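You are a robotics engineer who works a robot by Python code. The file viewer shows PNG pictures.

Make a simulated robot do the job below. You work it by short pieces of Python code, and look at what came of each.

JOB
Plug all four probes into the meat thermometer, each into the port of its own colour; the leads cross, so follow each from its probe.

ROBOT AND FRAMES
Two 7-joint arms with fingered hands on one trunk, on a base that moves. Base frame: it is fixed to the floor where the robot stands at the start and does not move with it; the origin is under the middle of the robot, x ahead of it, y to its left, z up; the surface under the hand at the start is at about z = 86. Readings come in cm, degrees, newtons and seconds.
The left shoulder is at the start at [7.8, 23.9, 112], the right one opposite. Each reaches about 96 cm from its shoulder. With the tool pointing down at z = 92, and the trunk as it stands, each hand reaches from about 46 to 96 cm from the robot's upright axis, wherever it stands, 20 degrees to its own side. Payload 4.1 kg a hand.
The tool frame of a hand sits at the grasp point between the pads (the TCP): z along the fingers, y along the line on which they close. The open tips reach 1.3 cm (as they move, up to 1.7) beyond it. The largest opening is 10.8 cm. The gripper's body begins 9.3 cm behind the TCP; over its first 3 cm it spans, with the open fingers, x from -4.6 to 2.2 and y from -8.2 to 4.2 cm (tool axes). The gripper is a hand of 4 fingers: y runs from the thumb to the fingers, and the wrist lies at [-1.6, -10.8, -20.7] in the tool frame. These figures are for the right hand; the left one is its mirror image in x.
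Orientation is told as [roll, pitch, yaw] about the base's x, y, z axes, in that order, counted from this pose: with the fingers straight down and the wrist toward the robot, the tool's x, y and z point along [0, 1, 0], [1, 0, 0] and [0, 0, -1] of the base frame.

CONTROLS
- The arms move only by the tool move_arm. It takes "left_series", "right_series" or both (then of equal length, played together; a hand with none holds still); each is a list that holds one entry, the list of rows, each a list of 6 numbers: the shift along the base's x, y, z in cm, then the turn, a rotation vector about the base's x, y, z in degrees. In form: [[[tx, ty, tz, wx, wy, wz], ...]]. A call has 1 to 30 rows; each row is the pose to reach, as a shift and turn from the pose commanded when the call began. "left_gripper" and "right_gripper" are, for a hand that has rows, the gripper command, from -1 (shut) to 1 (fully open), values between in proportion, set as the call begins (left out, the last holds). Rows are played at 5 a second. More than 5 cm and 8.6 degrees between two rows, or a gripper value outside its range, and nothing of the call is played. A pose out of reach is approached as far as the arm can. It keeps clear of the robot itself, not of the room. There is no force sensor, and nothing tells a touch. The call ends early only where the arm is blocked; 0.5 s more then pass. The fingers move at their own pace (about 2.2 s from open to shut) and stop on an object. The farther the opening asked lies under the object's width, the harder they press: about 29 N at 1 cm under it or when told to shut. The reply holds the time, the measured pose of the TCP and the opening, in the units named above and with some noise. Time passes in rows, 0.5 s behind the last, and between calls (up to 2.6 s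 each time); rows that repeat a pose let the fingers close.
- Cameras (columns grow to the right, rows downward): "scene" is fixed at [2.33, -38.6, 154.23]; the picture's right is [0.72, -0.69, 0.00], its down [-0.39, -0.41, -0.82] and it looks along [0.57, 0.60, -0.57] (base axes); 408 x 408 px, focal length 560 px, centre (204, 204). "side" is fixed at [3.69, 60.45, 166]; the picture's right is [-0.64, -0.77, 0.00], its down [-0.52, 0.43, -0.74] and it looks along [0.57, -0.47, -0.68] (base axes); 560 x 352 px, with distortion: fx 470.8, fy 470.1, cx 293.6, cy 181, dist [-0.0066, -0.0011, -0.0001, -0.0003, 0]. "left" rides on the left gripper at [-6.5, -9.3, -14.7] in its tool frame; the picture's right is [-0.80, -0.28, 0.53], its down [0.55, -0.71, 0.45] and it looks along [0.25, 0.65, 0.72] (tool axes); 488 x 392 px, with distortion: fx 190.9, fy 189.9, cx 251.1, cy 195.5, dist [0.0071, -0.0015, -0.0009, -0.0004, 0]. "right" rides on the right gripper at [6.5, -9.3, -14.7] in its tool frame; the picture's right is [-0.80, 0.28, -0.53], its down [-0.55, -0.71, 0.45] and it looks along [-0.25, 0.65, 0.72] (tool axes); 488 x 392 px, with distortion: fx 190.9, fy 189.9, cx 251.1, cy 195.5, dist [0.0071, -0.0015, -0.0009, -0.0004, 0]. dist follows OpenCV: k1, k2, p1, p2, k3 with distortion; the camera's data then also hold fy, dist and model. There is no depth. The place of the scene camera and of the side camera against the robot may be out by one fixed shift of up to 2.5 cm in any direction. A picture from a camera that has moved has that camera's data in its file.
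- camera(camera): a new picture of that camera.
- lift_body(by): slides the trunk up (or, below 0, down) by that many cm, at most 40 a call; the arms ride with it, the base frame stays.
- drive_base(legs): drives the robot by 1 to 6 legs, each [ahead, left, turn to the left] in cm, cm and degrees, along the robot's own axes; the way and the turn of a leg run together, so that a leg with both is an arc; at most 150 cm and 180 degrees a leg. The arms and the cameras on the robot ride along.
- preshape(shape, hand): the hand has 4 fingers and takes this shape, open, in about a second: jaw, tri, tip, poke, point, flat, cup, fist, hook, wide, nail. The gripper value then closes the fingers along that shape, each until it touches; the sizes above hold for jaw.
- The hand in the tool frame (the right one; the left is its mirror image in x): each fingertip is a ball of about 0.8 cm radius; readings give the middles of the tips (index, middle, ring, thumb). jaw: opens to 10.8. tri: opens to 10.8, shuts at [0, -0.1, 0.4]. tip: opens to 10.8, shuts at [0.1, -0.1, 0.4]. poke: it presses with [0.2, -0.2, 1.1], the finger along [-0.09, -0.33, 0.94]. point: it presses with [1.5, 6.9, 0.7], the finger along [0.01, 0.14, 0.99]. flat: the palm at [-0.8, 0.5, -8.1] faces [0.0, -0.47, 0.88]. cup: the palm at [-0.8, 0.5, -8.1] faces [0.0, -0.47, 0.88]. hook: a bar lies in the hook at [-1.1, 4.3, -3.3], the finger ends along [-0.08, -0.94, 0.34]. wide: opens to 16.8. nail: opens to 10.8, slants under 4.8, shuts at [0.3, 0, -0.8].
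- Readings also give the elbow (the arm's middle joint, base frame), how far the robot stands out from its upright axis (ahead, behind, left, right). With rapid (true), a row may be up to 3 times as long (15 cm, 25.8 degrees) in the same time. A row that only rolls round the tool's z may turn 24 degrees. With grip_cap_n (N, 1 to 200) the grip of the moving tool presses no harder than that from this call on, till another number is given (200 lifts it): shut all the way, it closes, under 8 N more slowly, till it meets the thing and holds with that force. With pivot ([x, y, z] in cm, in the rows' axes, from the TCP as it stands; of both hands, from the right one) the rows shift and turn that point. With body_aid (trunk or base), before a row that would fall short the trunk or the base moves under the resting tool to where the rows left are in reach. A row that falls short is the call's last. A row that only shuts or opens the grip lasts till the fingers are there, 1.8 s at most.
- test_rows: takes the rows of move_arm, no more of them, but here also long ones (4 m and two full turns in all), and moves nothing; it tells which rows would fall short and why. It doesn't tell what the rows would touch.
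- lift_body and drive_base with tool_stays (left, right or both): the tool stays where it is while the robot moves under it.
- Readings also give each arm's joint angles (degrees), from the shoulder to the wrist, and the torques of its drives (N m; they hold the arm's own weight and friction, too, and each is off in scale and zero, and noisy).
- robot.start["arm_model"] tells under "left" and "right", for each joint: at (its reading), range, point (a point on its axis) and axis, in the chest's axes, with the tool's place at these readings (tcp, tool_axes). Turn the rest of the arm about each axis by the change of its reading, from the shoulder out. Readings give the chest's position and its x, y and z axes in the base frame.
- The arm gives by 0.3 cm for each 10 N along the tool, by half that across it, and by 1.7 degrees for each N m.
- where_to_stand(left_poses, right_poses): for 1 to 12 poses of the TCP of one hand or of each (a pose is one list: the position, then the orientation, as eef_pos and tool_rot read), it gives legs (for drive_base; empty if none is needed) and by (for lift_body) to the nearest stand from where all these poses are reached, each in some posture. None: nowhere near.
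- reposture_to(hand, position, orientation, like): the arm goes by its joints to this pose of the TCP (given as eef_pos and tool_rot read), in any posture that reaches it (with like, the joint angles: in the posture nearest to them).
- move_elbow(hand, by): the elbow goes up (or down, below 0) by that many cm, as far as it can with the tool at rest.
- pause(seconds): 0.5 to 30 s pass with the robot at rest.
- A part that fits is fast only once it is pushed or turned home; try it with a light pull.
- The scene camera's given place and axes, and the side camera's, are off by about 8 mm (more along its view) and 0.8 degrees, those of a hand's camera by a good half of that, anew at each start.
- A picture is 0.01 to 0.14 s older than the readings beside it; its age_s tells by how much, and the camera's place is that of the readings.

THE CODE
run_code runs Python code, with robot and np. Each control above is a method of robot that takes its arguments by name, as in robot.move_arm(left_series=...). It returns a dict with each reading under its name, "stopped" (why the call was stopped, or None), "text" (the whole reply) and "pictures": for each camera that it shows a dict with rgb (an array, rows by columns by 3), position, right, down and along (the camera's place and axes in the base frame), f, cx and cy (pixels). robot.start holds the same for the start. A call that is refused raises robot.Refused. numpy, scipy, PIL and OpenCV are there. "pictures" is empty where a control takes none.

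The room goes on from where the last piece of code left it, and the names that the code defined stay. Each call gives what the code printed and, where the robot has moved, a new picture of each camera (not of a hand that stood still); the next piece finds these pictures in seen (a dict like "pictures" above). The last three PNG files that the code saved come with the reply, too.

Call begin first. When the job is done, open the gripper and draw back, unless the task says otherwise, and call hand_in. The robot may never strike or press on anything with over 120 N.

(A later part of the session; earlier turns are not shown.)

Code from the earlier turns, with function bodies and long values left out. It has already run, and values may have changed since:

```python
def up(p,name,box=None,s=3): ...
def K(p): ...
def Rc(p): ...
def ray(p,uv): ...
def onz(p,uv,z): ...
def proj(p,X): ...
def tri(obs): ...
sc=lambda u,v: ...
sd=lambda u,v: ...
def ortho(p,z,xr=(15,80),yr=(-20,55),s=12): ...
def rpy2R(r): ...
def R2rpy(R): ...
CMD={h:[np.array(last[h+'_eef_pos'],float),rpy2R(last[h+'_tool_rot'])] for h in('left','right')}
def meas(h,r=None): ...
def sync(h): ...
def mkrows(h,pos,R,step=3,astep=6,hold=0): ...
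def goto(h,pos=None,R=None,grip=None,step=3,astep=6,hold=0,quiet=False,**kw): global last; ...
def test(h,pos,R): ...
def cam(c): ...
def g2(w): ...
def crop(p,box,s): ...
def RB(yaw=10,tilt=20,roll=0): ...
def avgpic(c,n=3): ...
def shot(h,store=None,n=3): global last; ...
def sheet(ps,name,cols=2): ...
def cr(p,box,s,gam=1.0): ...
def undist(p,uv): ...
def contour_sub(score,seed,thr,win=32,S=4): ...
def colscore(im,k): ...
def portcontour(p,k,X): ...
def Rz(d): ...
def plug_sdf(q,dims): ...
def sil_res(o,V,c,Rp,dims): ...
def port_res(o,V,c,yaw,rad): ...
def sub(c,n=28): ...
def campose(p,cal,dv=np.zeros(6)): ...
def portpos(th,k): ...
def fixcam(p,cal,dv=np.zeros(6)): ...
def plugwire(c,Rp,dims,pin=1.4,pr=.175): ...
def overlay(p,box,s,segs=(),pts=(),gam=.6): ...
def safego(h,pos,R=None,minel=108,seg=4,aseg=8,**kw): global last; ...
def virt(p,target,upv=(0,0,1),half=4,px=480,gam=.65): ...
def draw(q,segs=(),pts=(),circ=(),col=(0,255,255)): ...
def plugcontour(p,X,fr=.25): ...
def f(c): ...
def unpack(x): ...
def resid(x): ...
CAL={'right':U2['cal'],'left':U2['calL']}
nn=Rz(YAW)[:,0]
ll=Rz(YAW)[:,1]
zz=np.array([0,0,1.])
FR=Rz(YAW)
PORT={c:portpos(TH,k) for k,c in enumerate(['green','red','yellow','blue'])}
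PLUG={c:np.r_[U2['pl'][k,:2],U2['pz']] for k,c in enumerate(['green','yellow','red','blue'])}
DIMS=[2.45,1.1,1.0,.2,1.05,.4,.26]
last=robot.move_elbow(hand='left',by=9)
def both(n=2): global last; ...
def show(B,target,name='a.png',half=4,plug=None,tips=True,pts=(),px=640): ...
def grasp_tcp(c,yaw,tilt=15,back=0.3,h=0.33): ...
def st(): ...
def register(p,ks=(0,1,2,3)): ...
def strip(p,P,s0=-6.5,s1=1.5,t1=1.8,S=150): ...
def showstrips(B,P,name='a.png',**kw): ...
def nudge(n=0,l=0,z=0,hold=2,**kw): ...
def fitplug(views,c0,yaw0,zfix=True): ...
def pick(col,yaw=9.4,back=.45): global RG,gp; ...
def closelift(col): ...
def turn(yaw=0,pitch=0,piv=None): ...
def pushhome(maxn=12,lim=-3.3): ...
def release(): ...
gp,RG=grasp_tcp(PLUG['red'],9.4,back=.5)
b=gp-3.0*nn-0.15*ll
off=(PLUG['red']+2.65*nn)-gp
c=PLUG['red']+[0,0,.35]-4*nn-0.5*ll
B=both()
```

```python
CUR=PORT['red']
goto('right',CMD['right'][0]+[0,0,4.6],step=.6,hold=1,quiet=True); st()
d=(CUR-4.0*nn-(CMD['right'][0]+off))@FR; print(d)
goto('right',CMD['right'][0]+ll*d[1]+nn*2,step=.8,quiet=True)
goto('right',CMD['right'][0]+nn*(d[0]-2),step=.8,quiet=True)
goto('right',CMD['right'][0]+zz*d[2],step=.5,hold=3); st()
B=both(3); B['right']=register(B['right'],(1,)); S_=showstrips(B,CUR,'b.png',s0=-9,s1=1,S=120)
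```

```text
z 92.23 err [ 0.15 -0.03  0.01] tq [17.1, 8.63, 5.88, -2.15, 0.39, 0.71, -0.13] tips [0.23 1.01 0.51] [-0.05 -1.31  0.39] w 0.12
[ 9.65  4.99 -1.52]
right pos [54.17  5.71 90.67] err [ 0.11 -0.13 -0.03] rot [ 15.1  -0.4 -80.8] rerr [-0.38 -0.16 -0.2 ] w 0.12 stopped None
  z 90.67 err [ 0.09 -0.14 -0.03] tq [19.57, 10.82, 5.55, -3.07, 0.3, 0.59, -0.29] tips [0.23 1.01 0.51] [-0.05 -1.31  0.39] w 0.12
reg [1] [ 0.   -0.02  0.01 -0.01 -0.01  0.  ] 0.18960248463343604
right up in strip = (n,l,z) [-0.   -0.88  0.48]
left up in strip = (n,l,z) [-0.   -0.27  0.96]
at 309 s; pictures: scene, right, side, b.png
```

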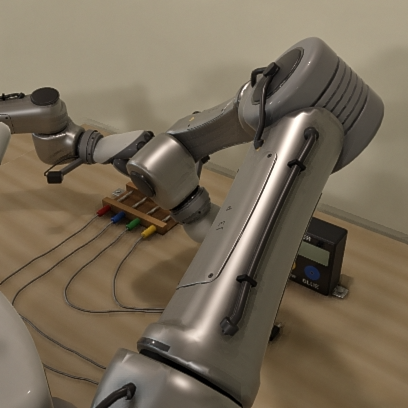

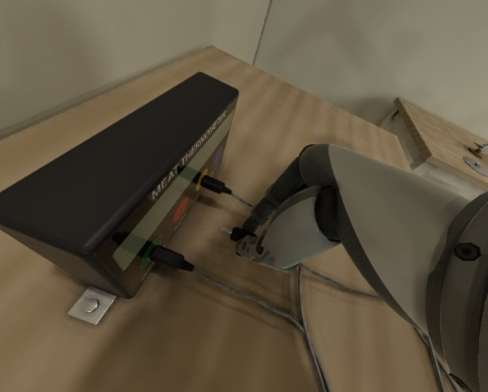

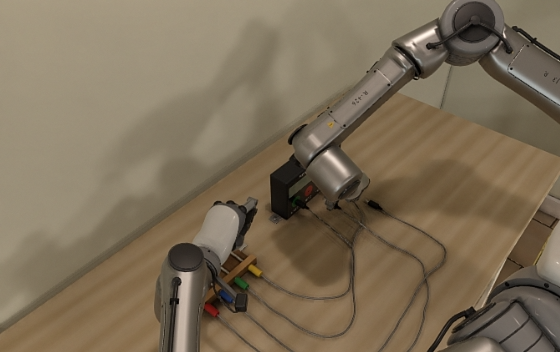

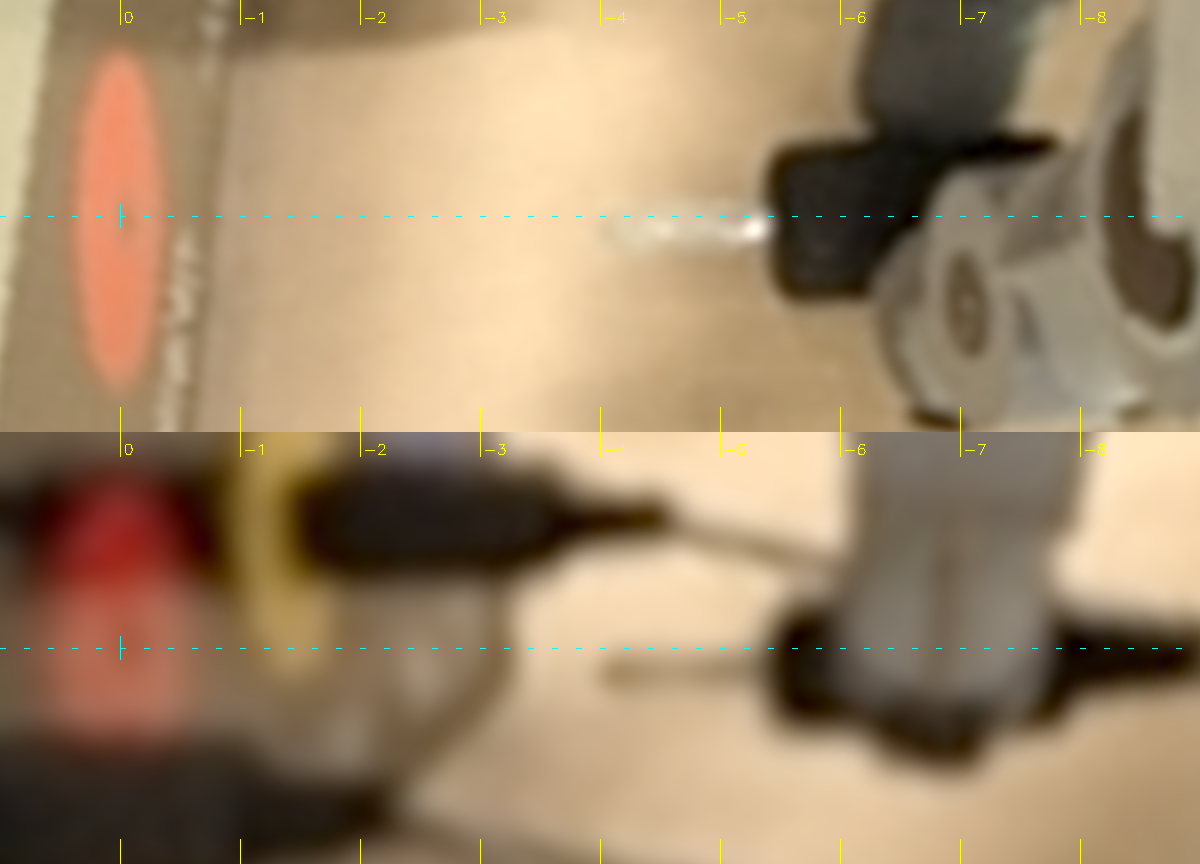

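```python
turn(-1.5,1.7)
nudge(0,0,.21)
nudge(3.3,0,0,hold=3)
B=both(4); S_=showstrips(B,CUR,'b.png')
```

```text
pos-port [-7.13  0.03  0.78] err [ 0.16 -0.   -0.02] rot [16.7, 0.1, -82.4] tq [19.27, 9.72, 5.08, -3.1, 0.39, 0.58, -0.32] w 0.12
pos-port [-3.81  0.01  0.84] err [ 0.18 -0.03  0.04] rot [16.7, 0.1, -82.5] tq [20.89, 10.49, 5.6, -3.15, 0.22, 0.54, -0.21] w 0.12
right up in strip = (n,l,z) [ 0.   -0.88  0.47]
left up in strip = (n,l,z) [-0.   -0.27  0.96]
at 314 s; pictures: scene, right, side, b.png
```

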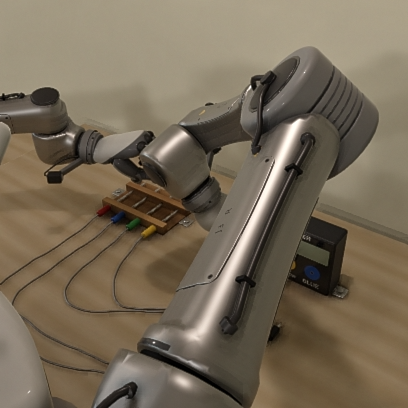

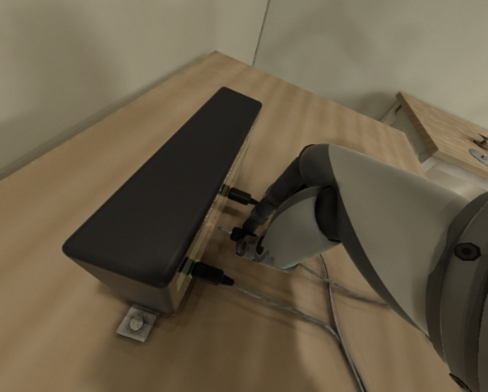

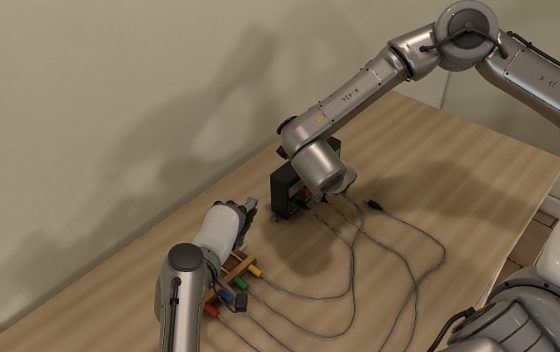

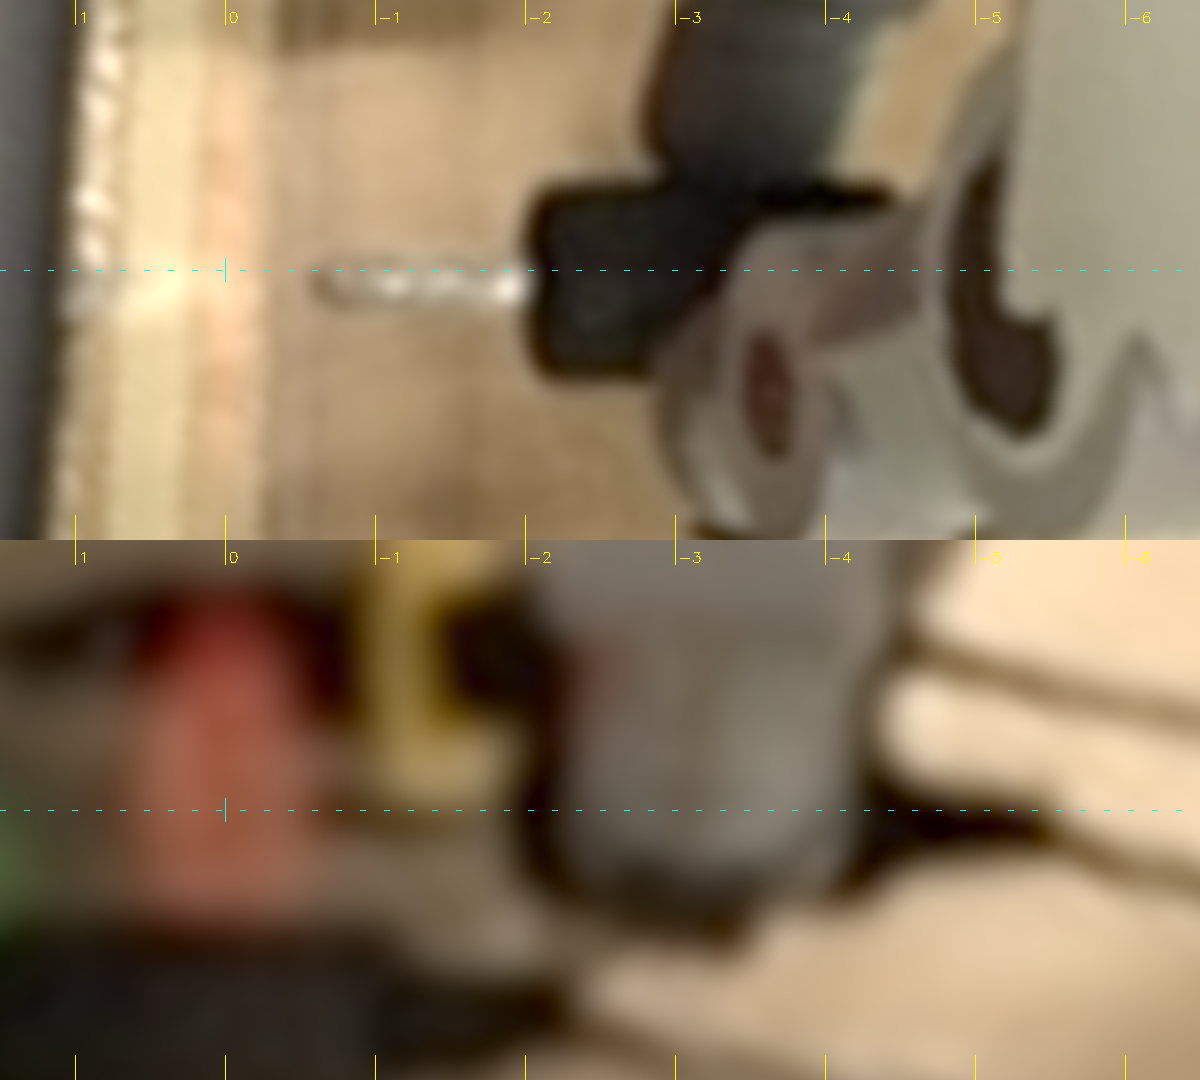

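```python
nudge(.35,-.02,.07)
for i in range(3):
    nudge(.2)
    if last['right_joint torques'][4]<-1.5: break
B=both(3); S_=showstrips(B,CUR,'b.png')
```

```text
pos-port [-3.45 -0.12  0.82] err [ 0.18 -0.14 -0.05] rot [16.7, 0.1, -82.5] tq [20.35, 10.08, 5.73, -3.25, 0.25, 0.54, -0.25] w 0.12
pos-port [-3.4  -0.17  0.84] err [ 0.03 -0.19 -0.03] rot [16.7, 0.1, -82.5] tq [20.33, 11.02, 6.24, -3.92, 0.19, 0.61, -0.29] w 0.12
pos-port [-3.16 -0.06  0.97] err [ 0.08 -0.08  0.1 ] rot [16.7, 0.1, -82.5] tq [21.21, 10.18, 5.33, -3.56, 0.06, 0.41, -0.19] w 0.12
pos-port [-2.89 -0.14  0.93] err [ 0.15 -0.15  0.06] rot [16.7, 0.1, -82.4] tq [21.24, 10.85, 5.35, -3.77, -0.12, 0.37, -0.2] w 0.12
right up in strip = (n,l,z) [-0.   -0.89  0.46]
left up in strip = (n,l,z) [-0.   -0.27  0.96]
at 318 s; pictures: scene, right, side, b.png
```

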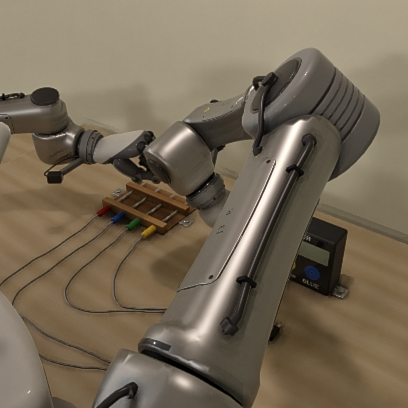

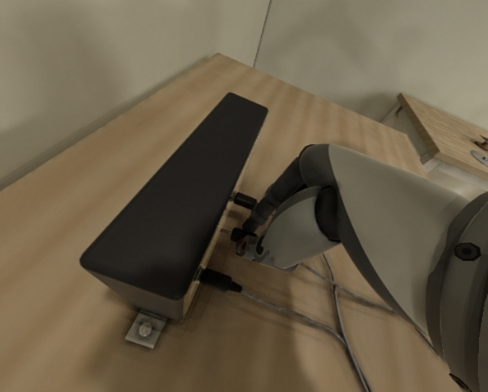

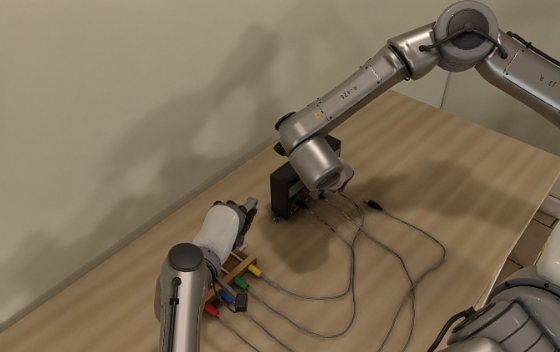

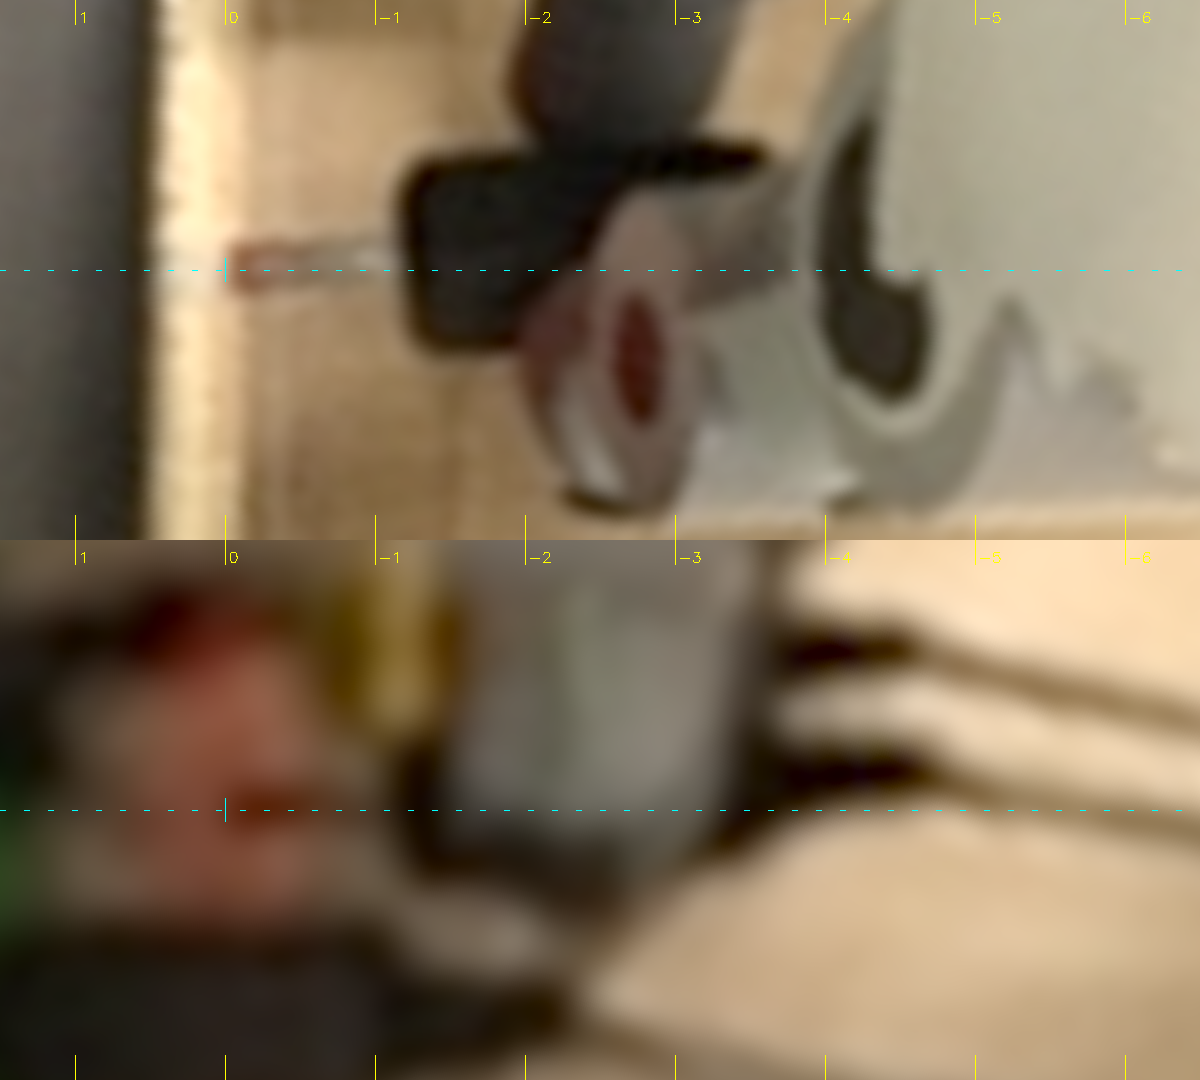

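```python
nudge(0.05,.04,-.11)
pushhome()
```

```text
pos-port [-2.77 -0.12  0.68] err [ 0.21 -0.17 -0.08] rot [16.7, 0.1, -82.4] tq [20.88, 10.17, 5.09, -3.46, -0.1, 0.39, -0.22] w 0.19
pos-port [-2.77 -0.12  0.68] err [ 0.21 -0.17 -0.08] rot [16.7, 0.1, -82.4] tq [20.65, 11.44, 4.87, -3.92, -0.02, 0.52, -0.24] w 0.18
pos-port [-2.77 -0.11  0.85] err [ 0.01 -0.16  0.09] rot [16.7, 0.1, -82.4] tq [21.09, 10.98, 4.89, -4.18, -0.47, 0.29, -0.14] w 0.12
pos-port [-2.53 -0.11  0.72] err [ 0.06 -0.17 -0.04] rot [16.7, 0.1, -82.4] tq [20.83, 11.66, 4.59, -4.51, -0.37, 0.45, -0.17] w 0.07
pos-port [-2.36 -0.15  0.71] err [ 0.02 -0.21 -0.05] rot [16.6, 0.1, -82.4] tq [21.1, 11.29, 4.23, -5.04, -0.99, 0.07, 0.05] w 0.07
pos-port [-2.26 -0.05  0.8 ] err [-0.08 -0.1   0.04] rot [16.6, 0.1, -82.4] tq [21.77, 11.9, 4.64, -6.02, -1.62, -0.23, -0.02] w 0.02
pos-port [-2.13 -0.16  0.79] err [-0.15 -0.22  0.03] rot [16.5, 0.2, -82.5] tq [21.61, 13.08, 4.33, -6.61, -2.22, -0.47, 0.12] w 0.02
pos-port [-1.85 -0.13  0.67] err [-0.01 -0.18 -0.09] rot [16.5, 0.2, -82.5] tq [22.39, 12.04, 4.46, -6.06, -1.52, -0.2, 0.01] w 0.08
pos-port [-1.81 -0.12  0.7 ] err [-0.11 -0.18 -0.06] rot [16.5, 0.2, -82.5] tq [21.68, 11.93, 4.77, -6.04, -1.6, -0.35, 0.02] w 0.08
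pos-port [-1.77 -0.1   0.83] err [-0.2  -0.16  0.07] rot [16.5, 0.2, -82.5] tq [22.55, 13.18, 4.6, -6.54, -2.02, -0.41, 0.17] w 0.08
pos-port [-1.74 -0.1   0.79] err [-0.31 -0.15  0.03] rot [16.4, 0.0, -82.6] tq [22.96, 13.46, 4.14, -8.33, -2.77, -0.78, 0.28] w 0.08
pos-port [-1.77 -0.02  0.79] err [-0.49 -0.07  0.03] rot [16.3, 0.0, -82.6] tq [22.4, 14.06, 3.54, -8.87, -3.37, -1.15, 0.29] w 0.07
right up in strip = (n,l,z) [ 0.   -0.88  0.47]
left up in strip = (n,l,z) [-0.   -0.27  0.96]
at 332 s; pictures: scene, right, side, b.png
```

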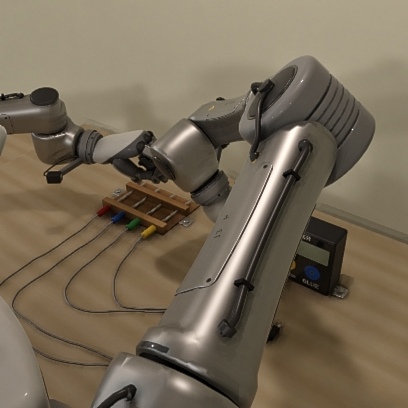

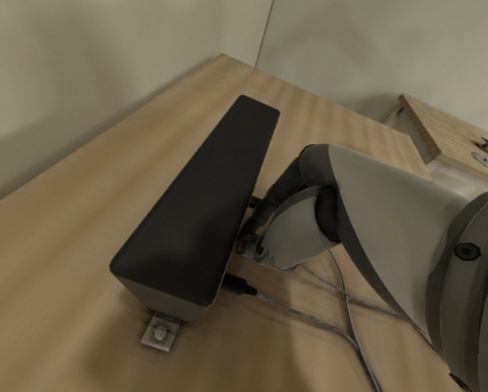

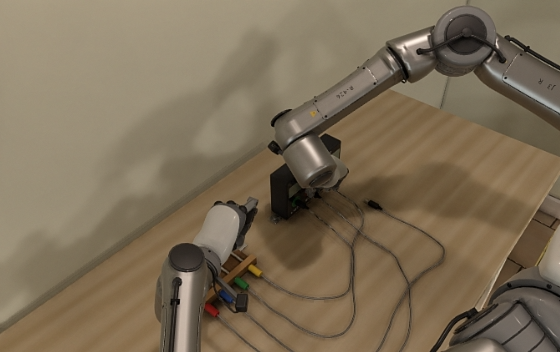

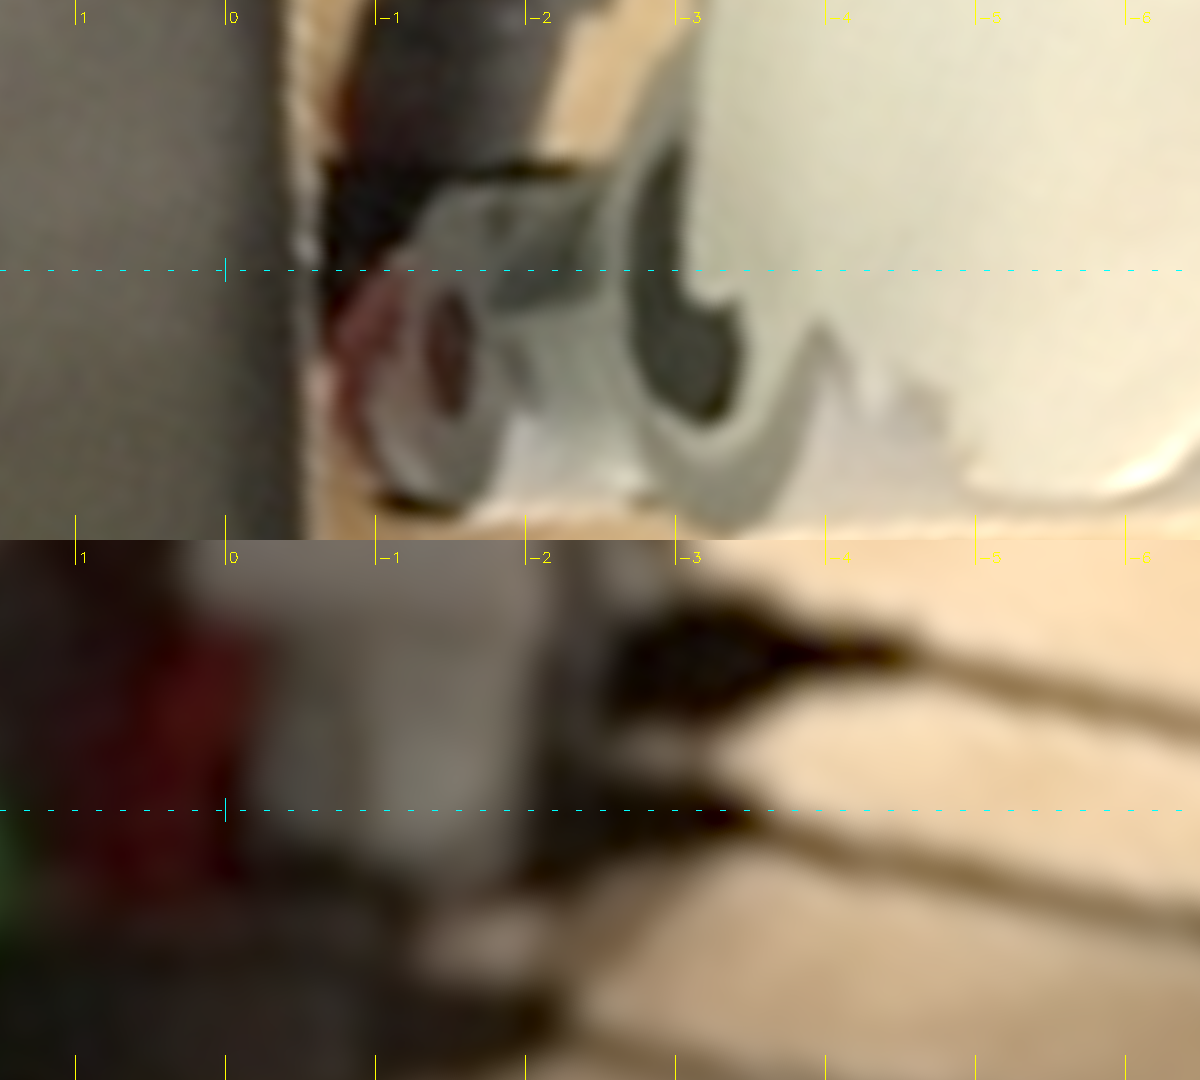

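```python
release(); print(last['right_fingertips'])
V=[]
for pos in([49,-8,96],[45,-10,94]):
    goto('right',pos,RG,step=2,hold=3); V.append(fixcam(shot('right',None,2),CAL['right']))
ims=[draw(virt(p,PLUG['blue'],upv=nn,half=6,px=560),plugwire(PLUG['blue'],Rz(9.4),DIMS)) for p in V]
sheet(ims,'a.png',2)
```

```text
pos-port [-1.66  0.    0.75] err [ 0.18 -0.05 -0.01] rot [16.7, 0.0, -82.6] tq [22.02, 10.87, 5.93, -5.44, -0.76, -0.31, -0.18] w 0.08
2.18
right pos [56.78  3.32 96.3 ] err [0.34 0.02 0.02] rot [ 15.3  -0.2 -81.1] rerr [-0.15 -0.33 -0.5 ] w 2.18 stopped None
right up in strip = (n,l,z) [-0.   -0.96  0.27]
left up in strip = (n,l,z) [ 0.   -0.27  0.96]
[[-0.03, 1.93, 0.33], [-0.99, -0.57, -5.11], [-2.71, -0.79, -6.03], [-0.02, -2.02, 0.38]]
right pos [49.3  -8.16 95.96] err [ 0.3  -0.16 -0.04] rot [ 15.1  -0.3 -80.8] rerr [-0.28 -0.15 -0.2 ] w 2.18 stopped None
right pos [ 45.1  -10.15  94.02] err [ 0.1  -0.15  0.02] rot [ 15.1  -0.2 -81. ] rerr [-0.18 -0.13 -0.4 ] w 2.18 stopped None
at 345 s; pictures: scene, right, side, b.png, a.png
```

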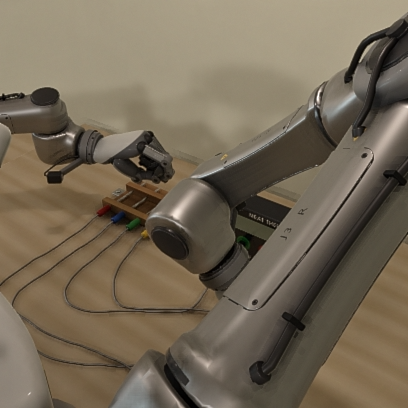

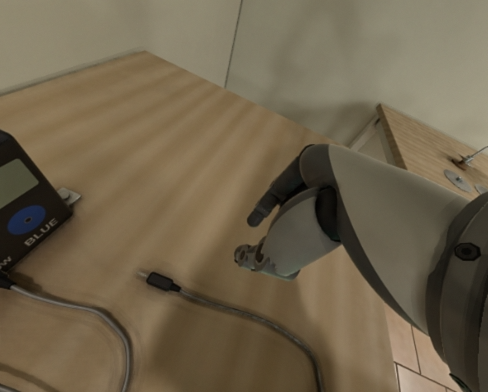

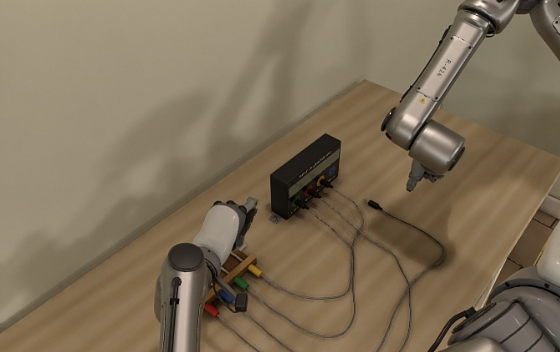

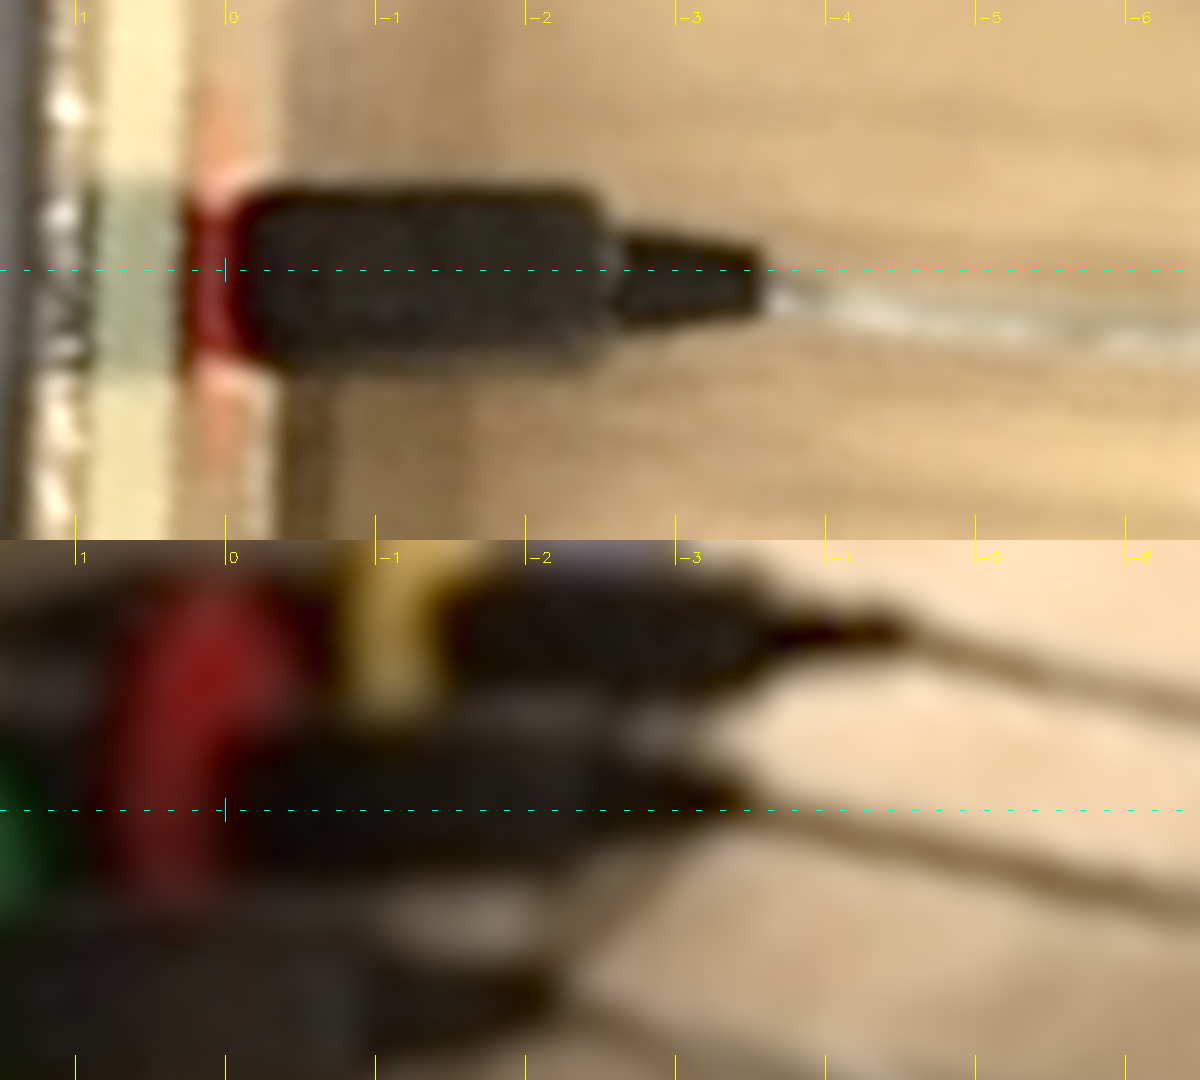

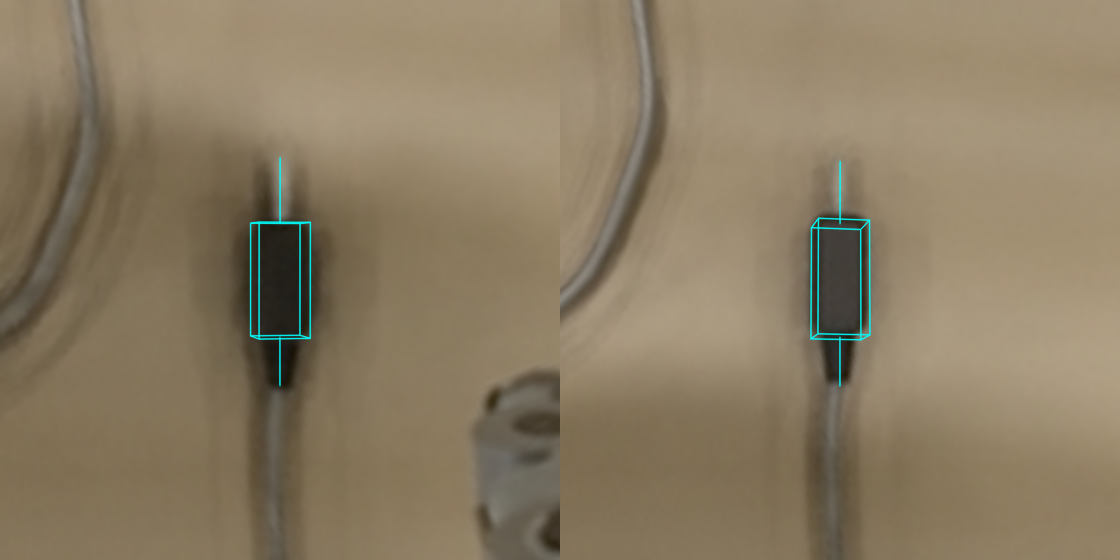

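```python
pick('blue',back=.5)
```

```text
right pos [50.07 -4.09 88.55] err [ 0.13 -0.12  0.08] rot [ 15.   -0.2 -80.9] rerr [-0.2  -0.03 -0.3 ] w 2.18 stopped None
  z 87.64 err [ 0.25 -0.22  0.07] tq [19.42, 7.37, 5.77, -1.4, 0.35, 0.59, -0.25] tips [-0.03  1.93  0.33] [-0.02 -2.02  0.38] w 2.18
  z 87.35 err [ 0.12 -0.    0.13] tq [16.92, 7.76, 4.81, -1.07, 0.38, 0.33, -0.28] tips [-0.03  1.93  0.33] [-0.08 -1.93  0.27] w 2.27
at 351 s; pictures: scene, right, side, a.png
```

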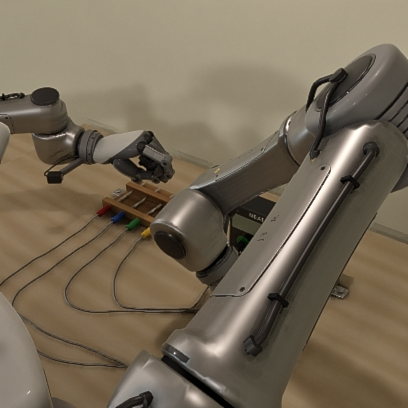

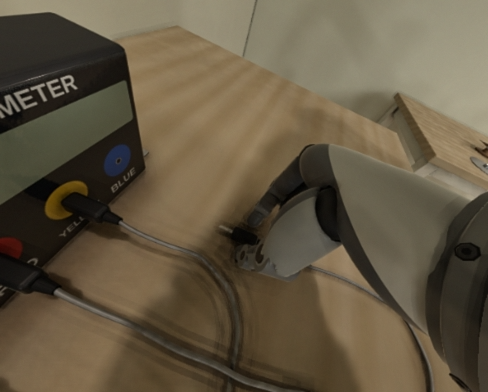

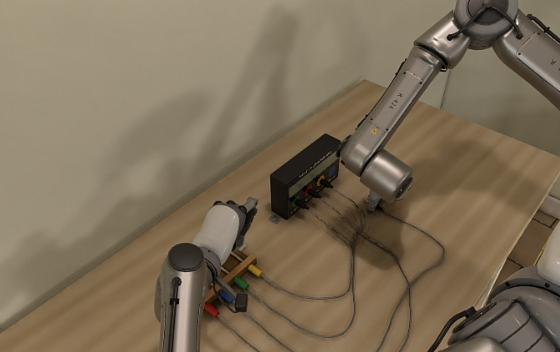

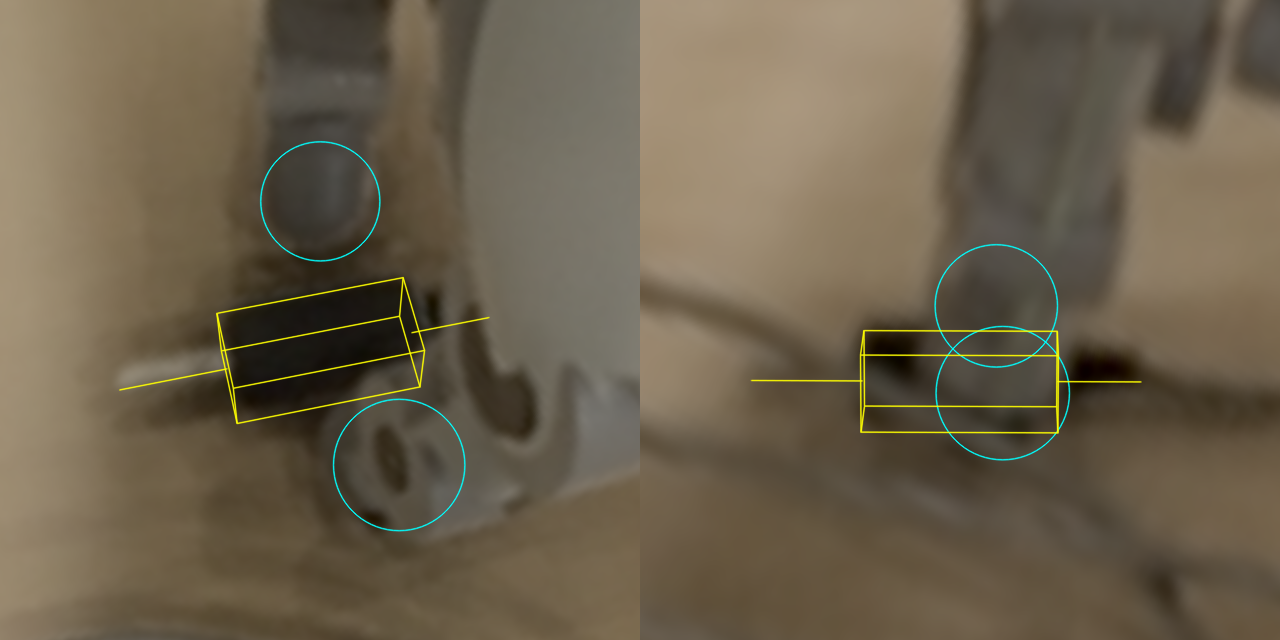

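```python
off=closelift('blue')
CUR=PORT['blue']
d=(CUR-3.7*nn-(CMD['right'][0]+off))@FR; print(d)
goto('right',CMD['right'][0]+FR@d,step=.8,hold=3); st()
B=both(4); B['right']=register(B['right'],(3,)); S_=showstrips(B,CUR,'b.png',s0=-9,s1=1,S=120)
```

```text
z 87.36 err [0.13 0.03 0.09] tq [17.44, 7.58, 4.54, -1.16, 0.39, 0.43, -0.33] tips [0.26 0.79 0.49] [ 0.12 -1.47  0.31] w 0.24
  z 87.36 err [0.12 0.01 0.09] tq [17.62, 7.7, 4.65, -1.15, 0.47, 0.47, -0.31] tips [0.21 0.78 0.49] [-0.07 -1.43  0.37] w 0.15
  z 90.79 err [ 0.2  -0.16  0.08] tq [19.08, 9.02, 5.68, -1.38, 0.33, 0.71, -0.2] tips [0.04 0.87 0.48] [-0.03 -1.48  0.43] w 0.07
[ 5.97 -0.   -0.01]
right pos [55.94 -2.96 90.72] err [0.11 0.03 0.02] rot [ 14.9  -0.3 -80.9] rerr [-0.31  0.05 -0.3 ] w 0.21 stopped None
  z 90.72 err [0.11 0.01 0.02] tq [20.72, 8.49, 5.57, -2.88, 0.29, 0.59, -0.3] tips [0.18 0.76 0.46] [-0.03 -1.48  0.43] w 0.21
right up in strip = (n,l,z) [ 0.   -0.88  0.48]
left up in strip = (n,l,z) [ 0.   -0.22  0.98]
at 361 s; pictures: scene, right, side, b.png
```

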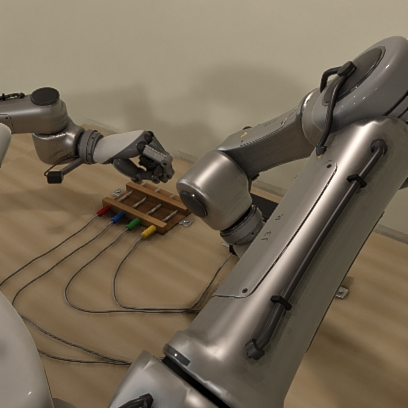

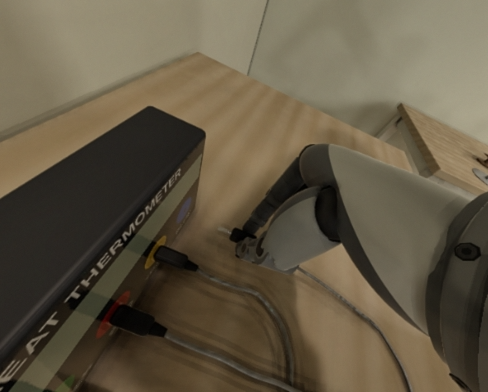

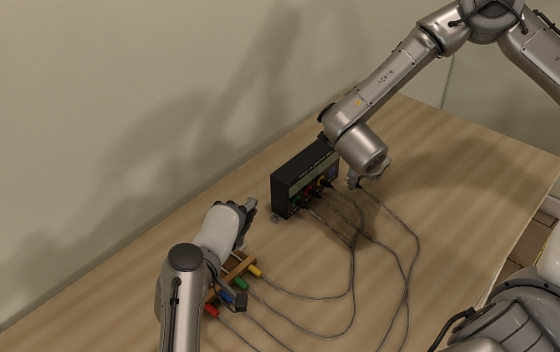

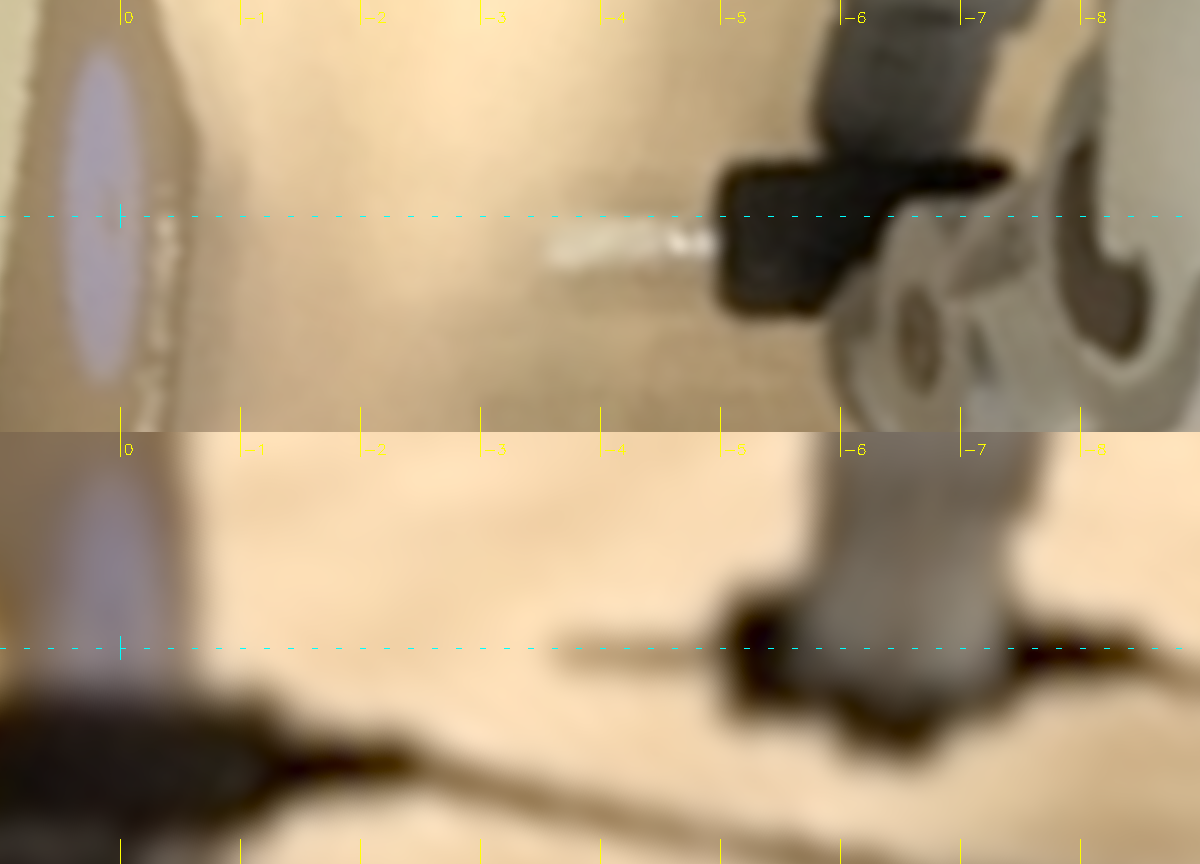

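```python
turn(-2.0,0.2)
nudge(0.6,-.25,.10,hold=3)
B=both(4); S_=showstrips(B,CUR,'a.png',s0=-9,s1=1,S=120)
nudge(2.3,0,0,hold=3)
B=both(4); S_=showstrips(B,CUR,'b.png')
```

```text
pos-port [-6.11 -0.38  0.76] err [ 0.26 -0.2  -0.01] rot [15.2, -0.1, -82.7] tq [20.64, 8.53, 5.59, -2.71, 0.24, 0.46, -0.27] w 0.26
right up in strip = (n,l,z) [ 0.   -0.89  0.46]
left up in strip = (n,l,z) [-0.   -0.22  0.98]
pos-port [-3.85 -0.4   0.78] err [ 0.21 -0.22  0.01] rot [15.2, -0.1, -82.7] tq [21.16, 8.96, 5.97, -2.72, 0.21, 0.54, -0.29] w 0.26
right up in strip = (n,l,z) [ 0.   -0.89  0.46]
left up in strip = (n,l,z) [-0.   -0.22  0.98]
at 368 s; pictures: scene, right, side, a.png, b.png
```

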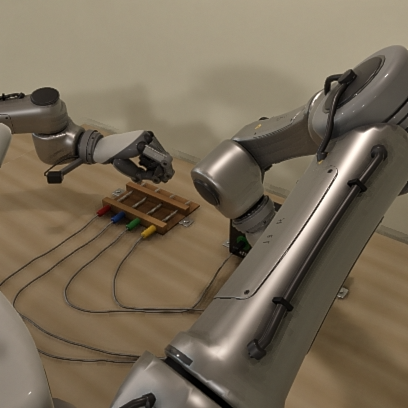

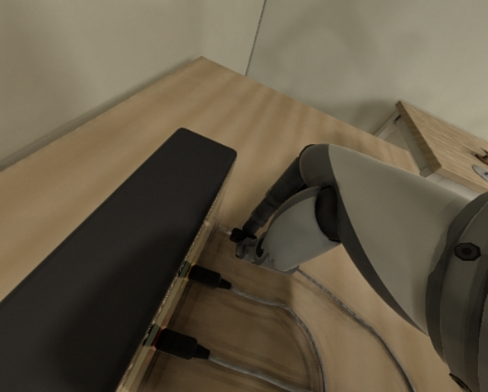

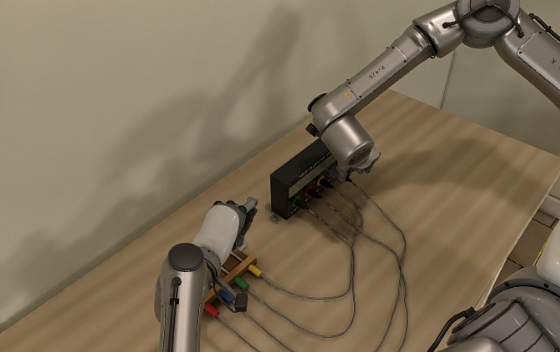

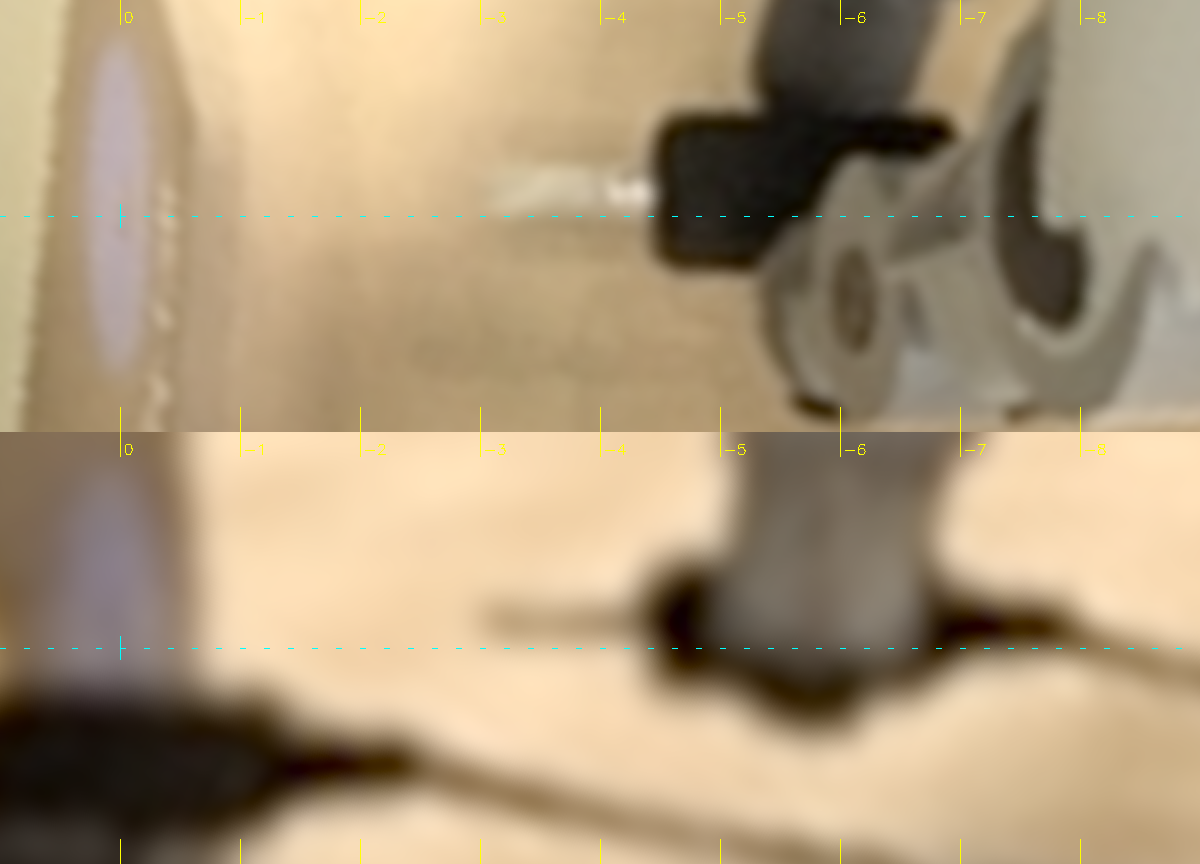

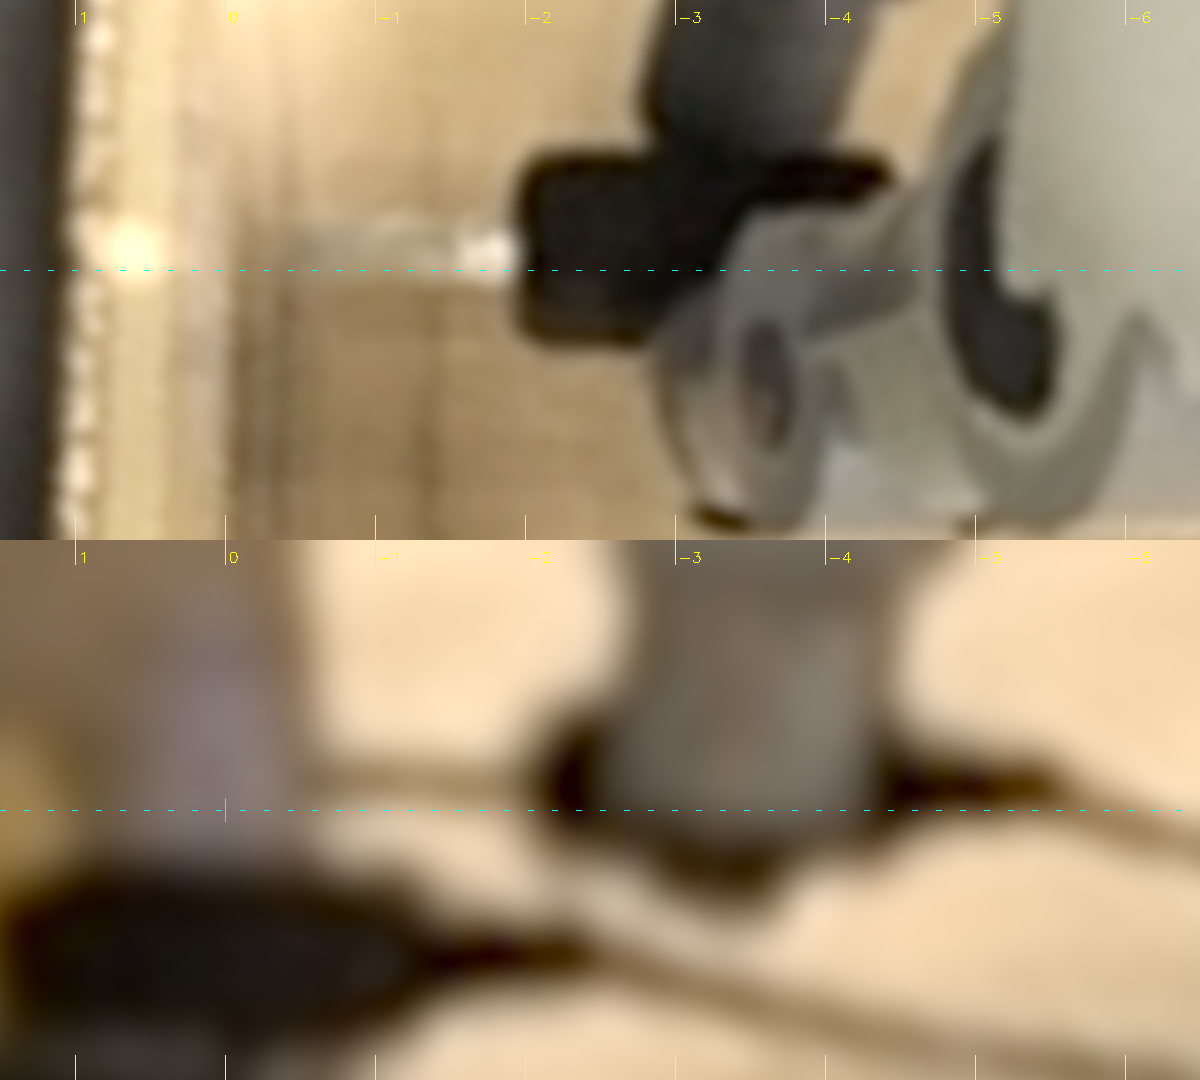

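```python
nudge(.3,.06,-.07)
B=both(3); S_=showstrips(B,CUR,'a.png')
for i in range(3):
    nudge(.2)
    if last['right_joint torques'][4]<-1.2: break
B=both(3); S_=showstrips(B,CUR,'b.png')
```

```text
pos-port [-3.7  -0.34  0.72] err [ 0.07 -0.21  0.02] rot [15.2, -0.1, -82.7] tq [21.66, 8.87, 6.44, -3.43, 0.24, 0.56, -0.28] w 0.26
right up in strip = (n,l,z) [-0.   -0.89  0.46]
left up in strip = (n,l,z) [ 0.   -0.22  0.98]
pos-port [-3.44 -0.32  0.71] err [ 0.12 -0.19  0.01] rot [15.2, -0.1, -82.7] tq [21.27, 9.06, 5.59, -2.51, 0.23, 0.5, -0.22] w 0.26
pos-port [-3.3  -0.28  0.62] err [ 0.06 -0.16 -0.08] rot [15.2, -0.1, -82.7] tq [21.55, 8.76, 6.06, -3.0, 0.22, 0.57, -0.26] w 0.26
pos-port [-2.99 -0.18  0.78] err [ 0.17 -0.06  0.08] rot [15.2, -0.1, -82.7] tq [21.43, 9.29, 5.77, -3.15, 0.17, 0.48, -0.19] w 0.26
right up in strip = (n,l,z) [-0.   -0.88  0.47]
left up in strip = (n,l,z) [-0.   -0.22  0.98]
at 374 s; pictures: scene, right, side, a.png, b.png
```

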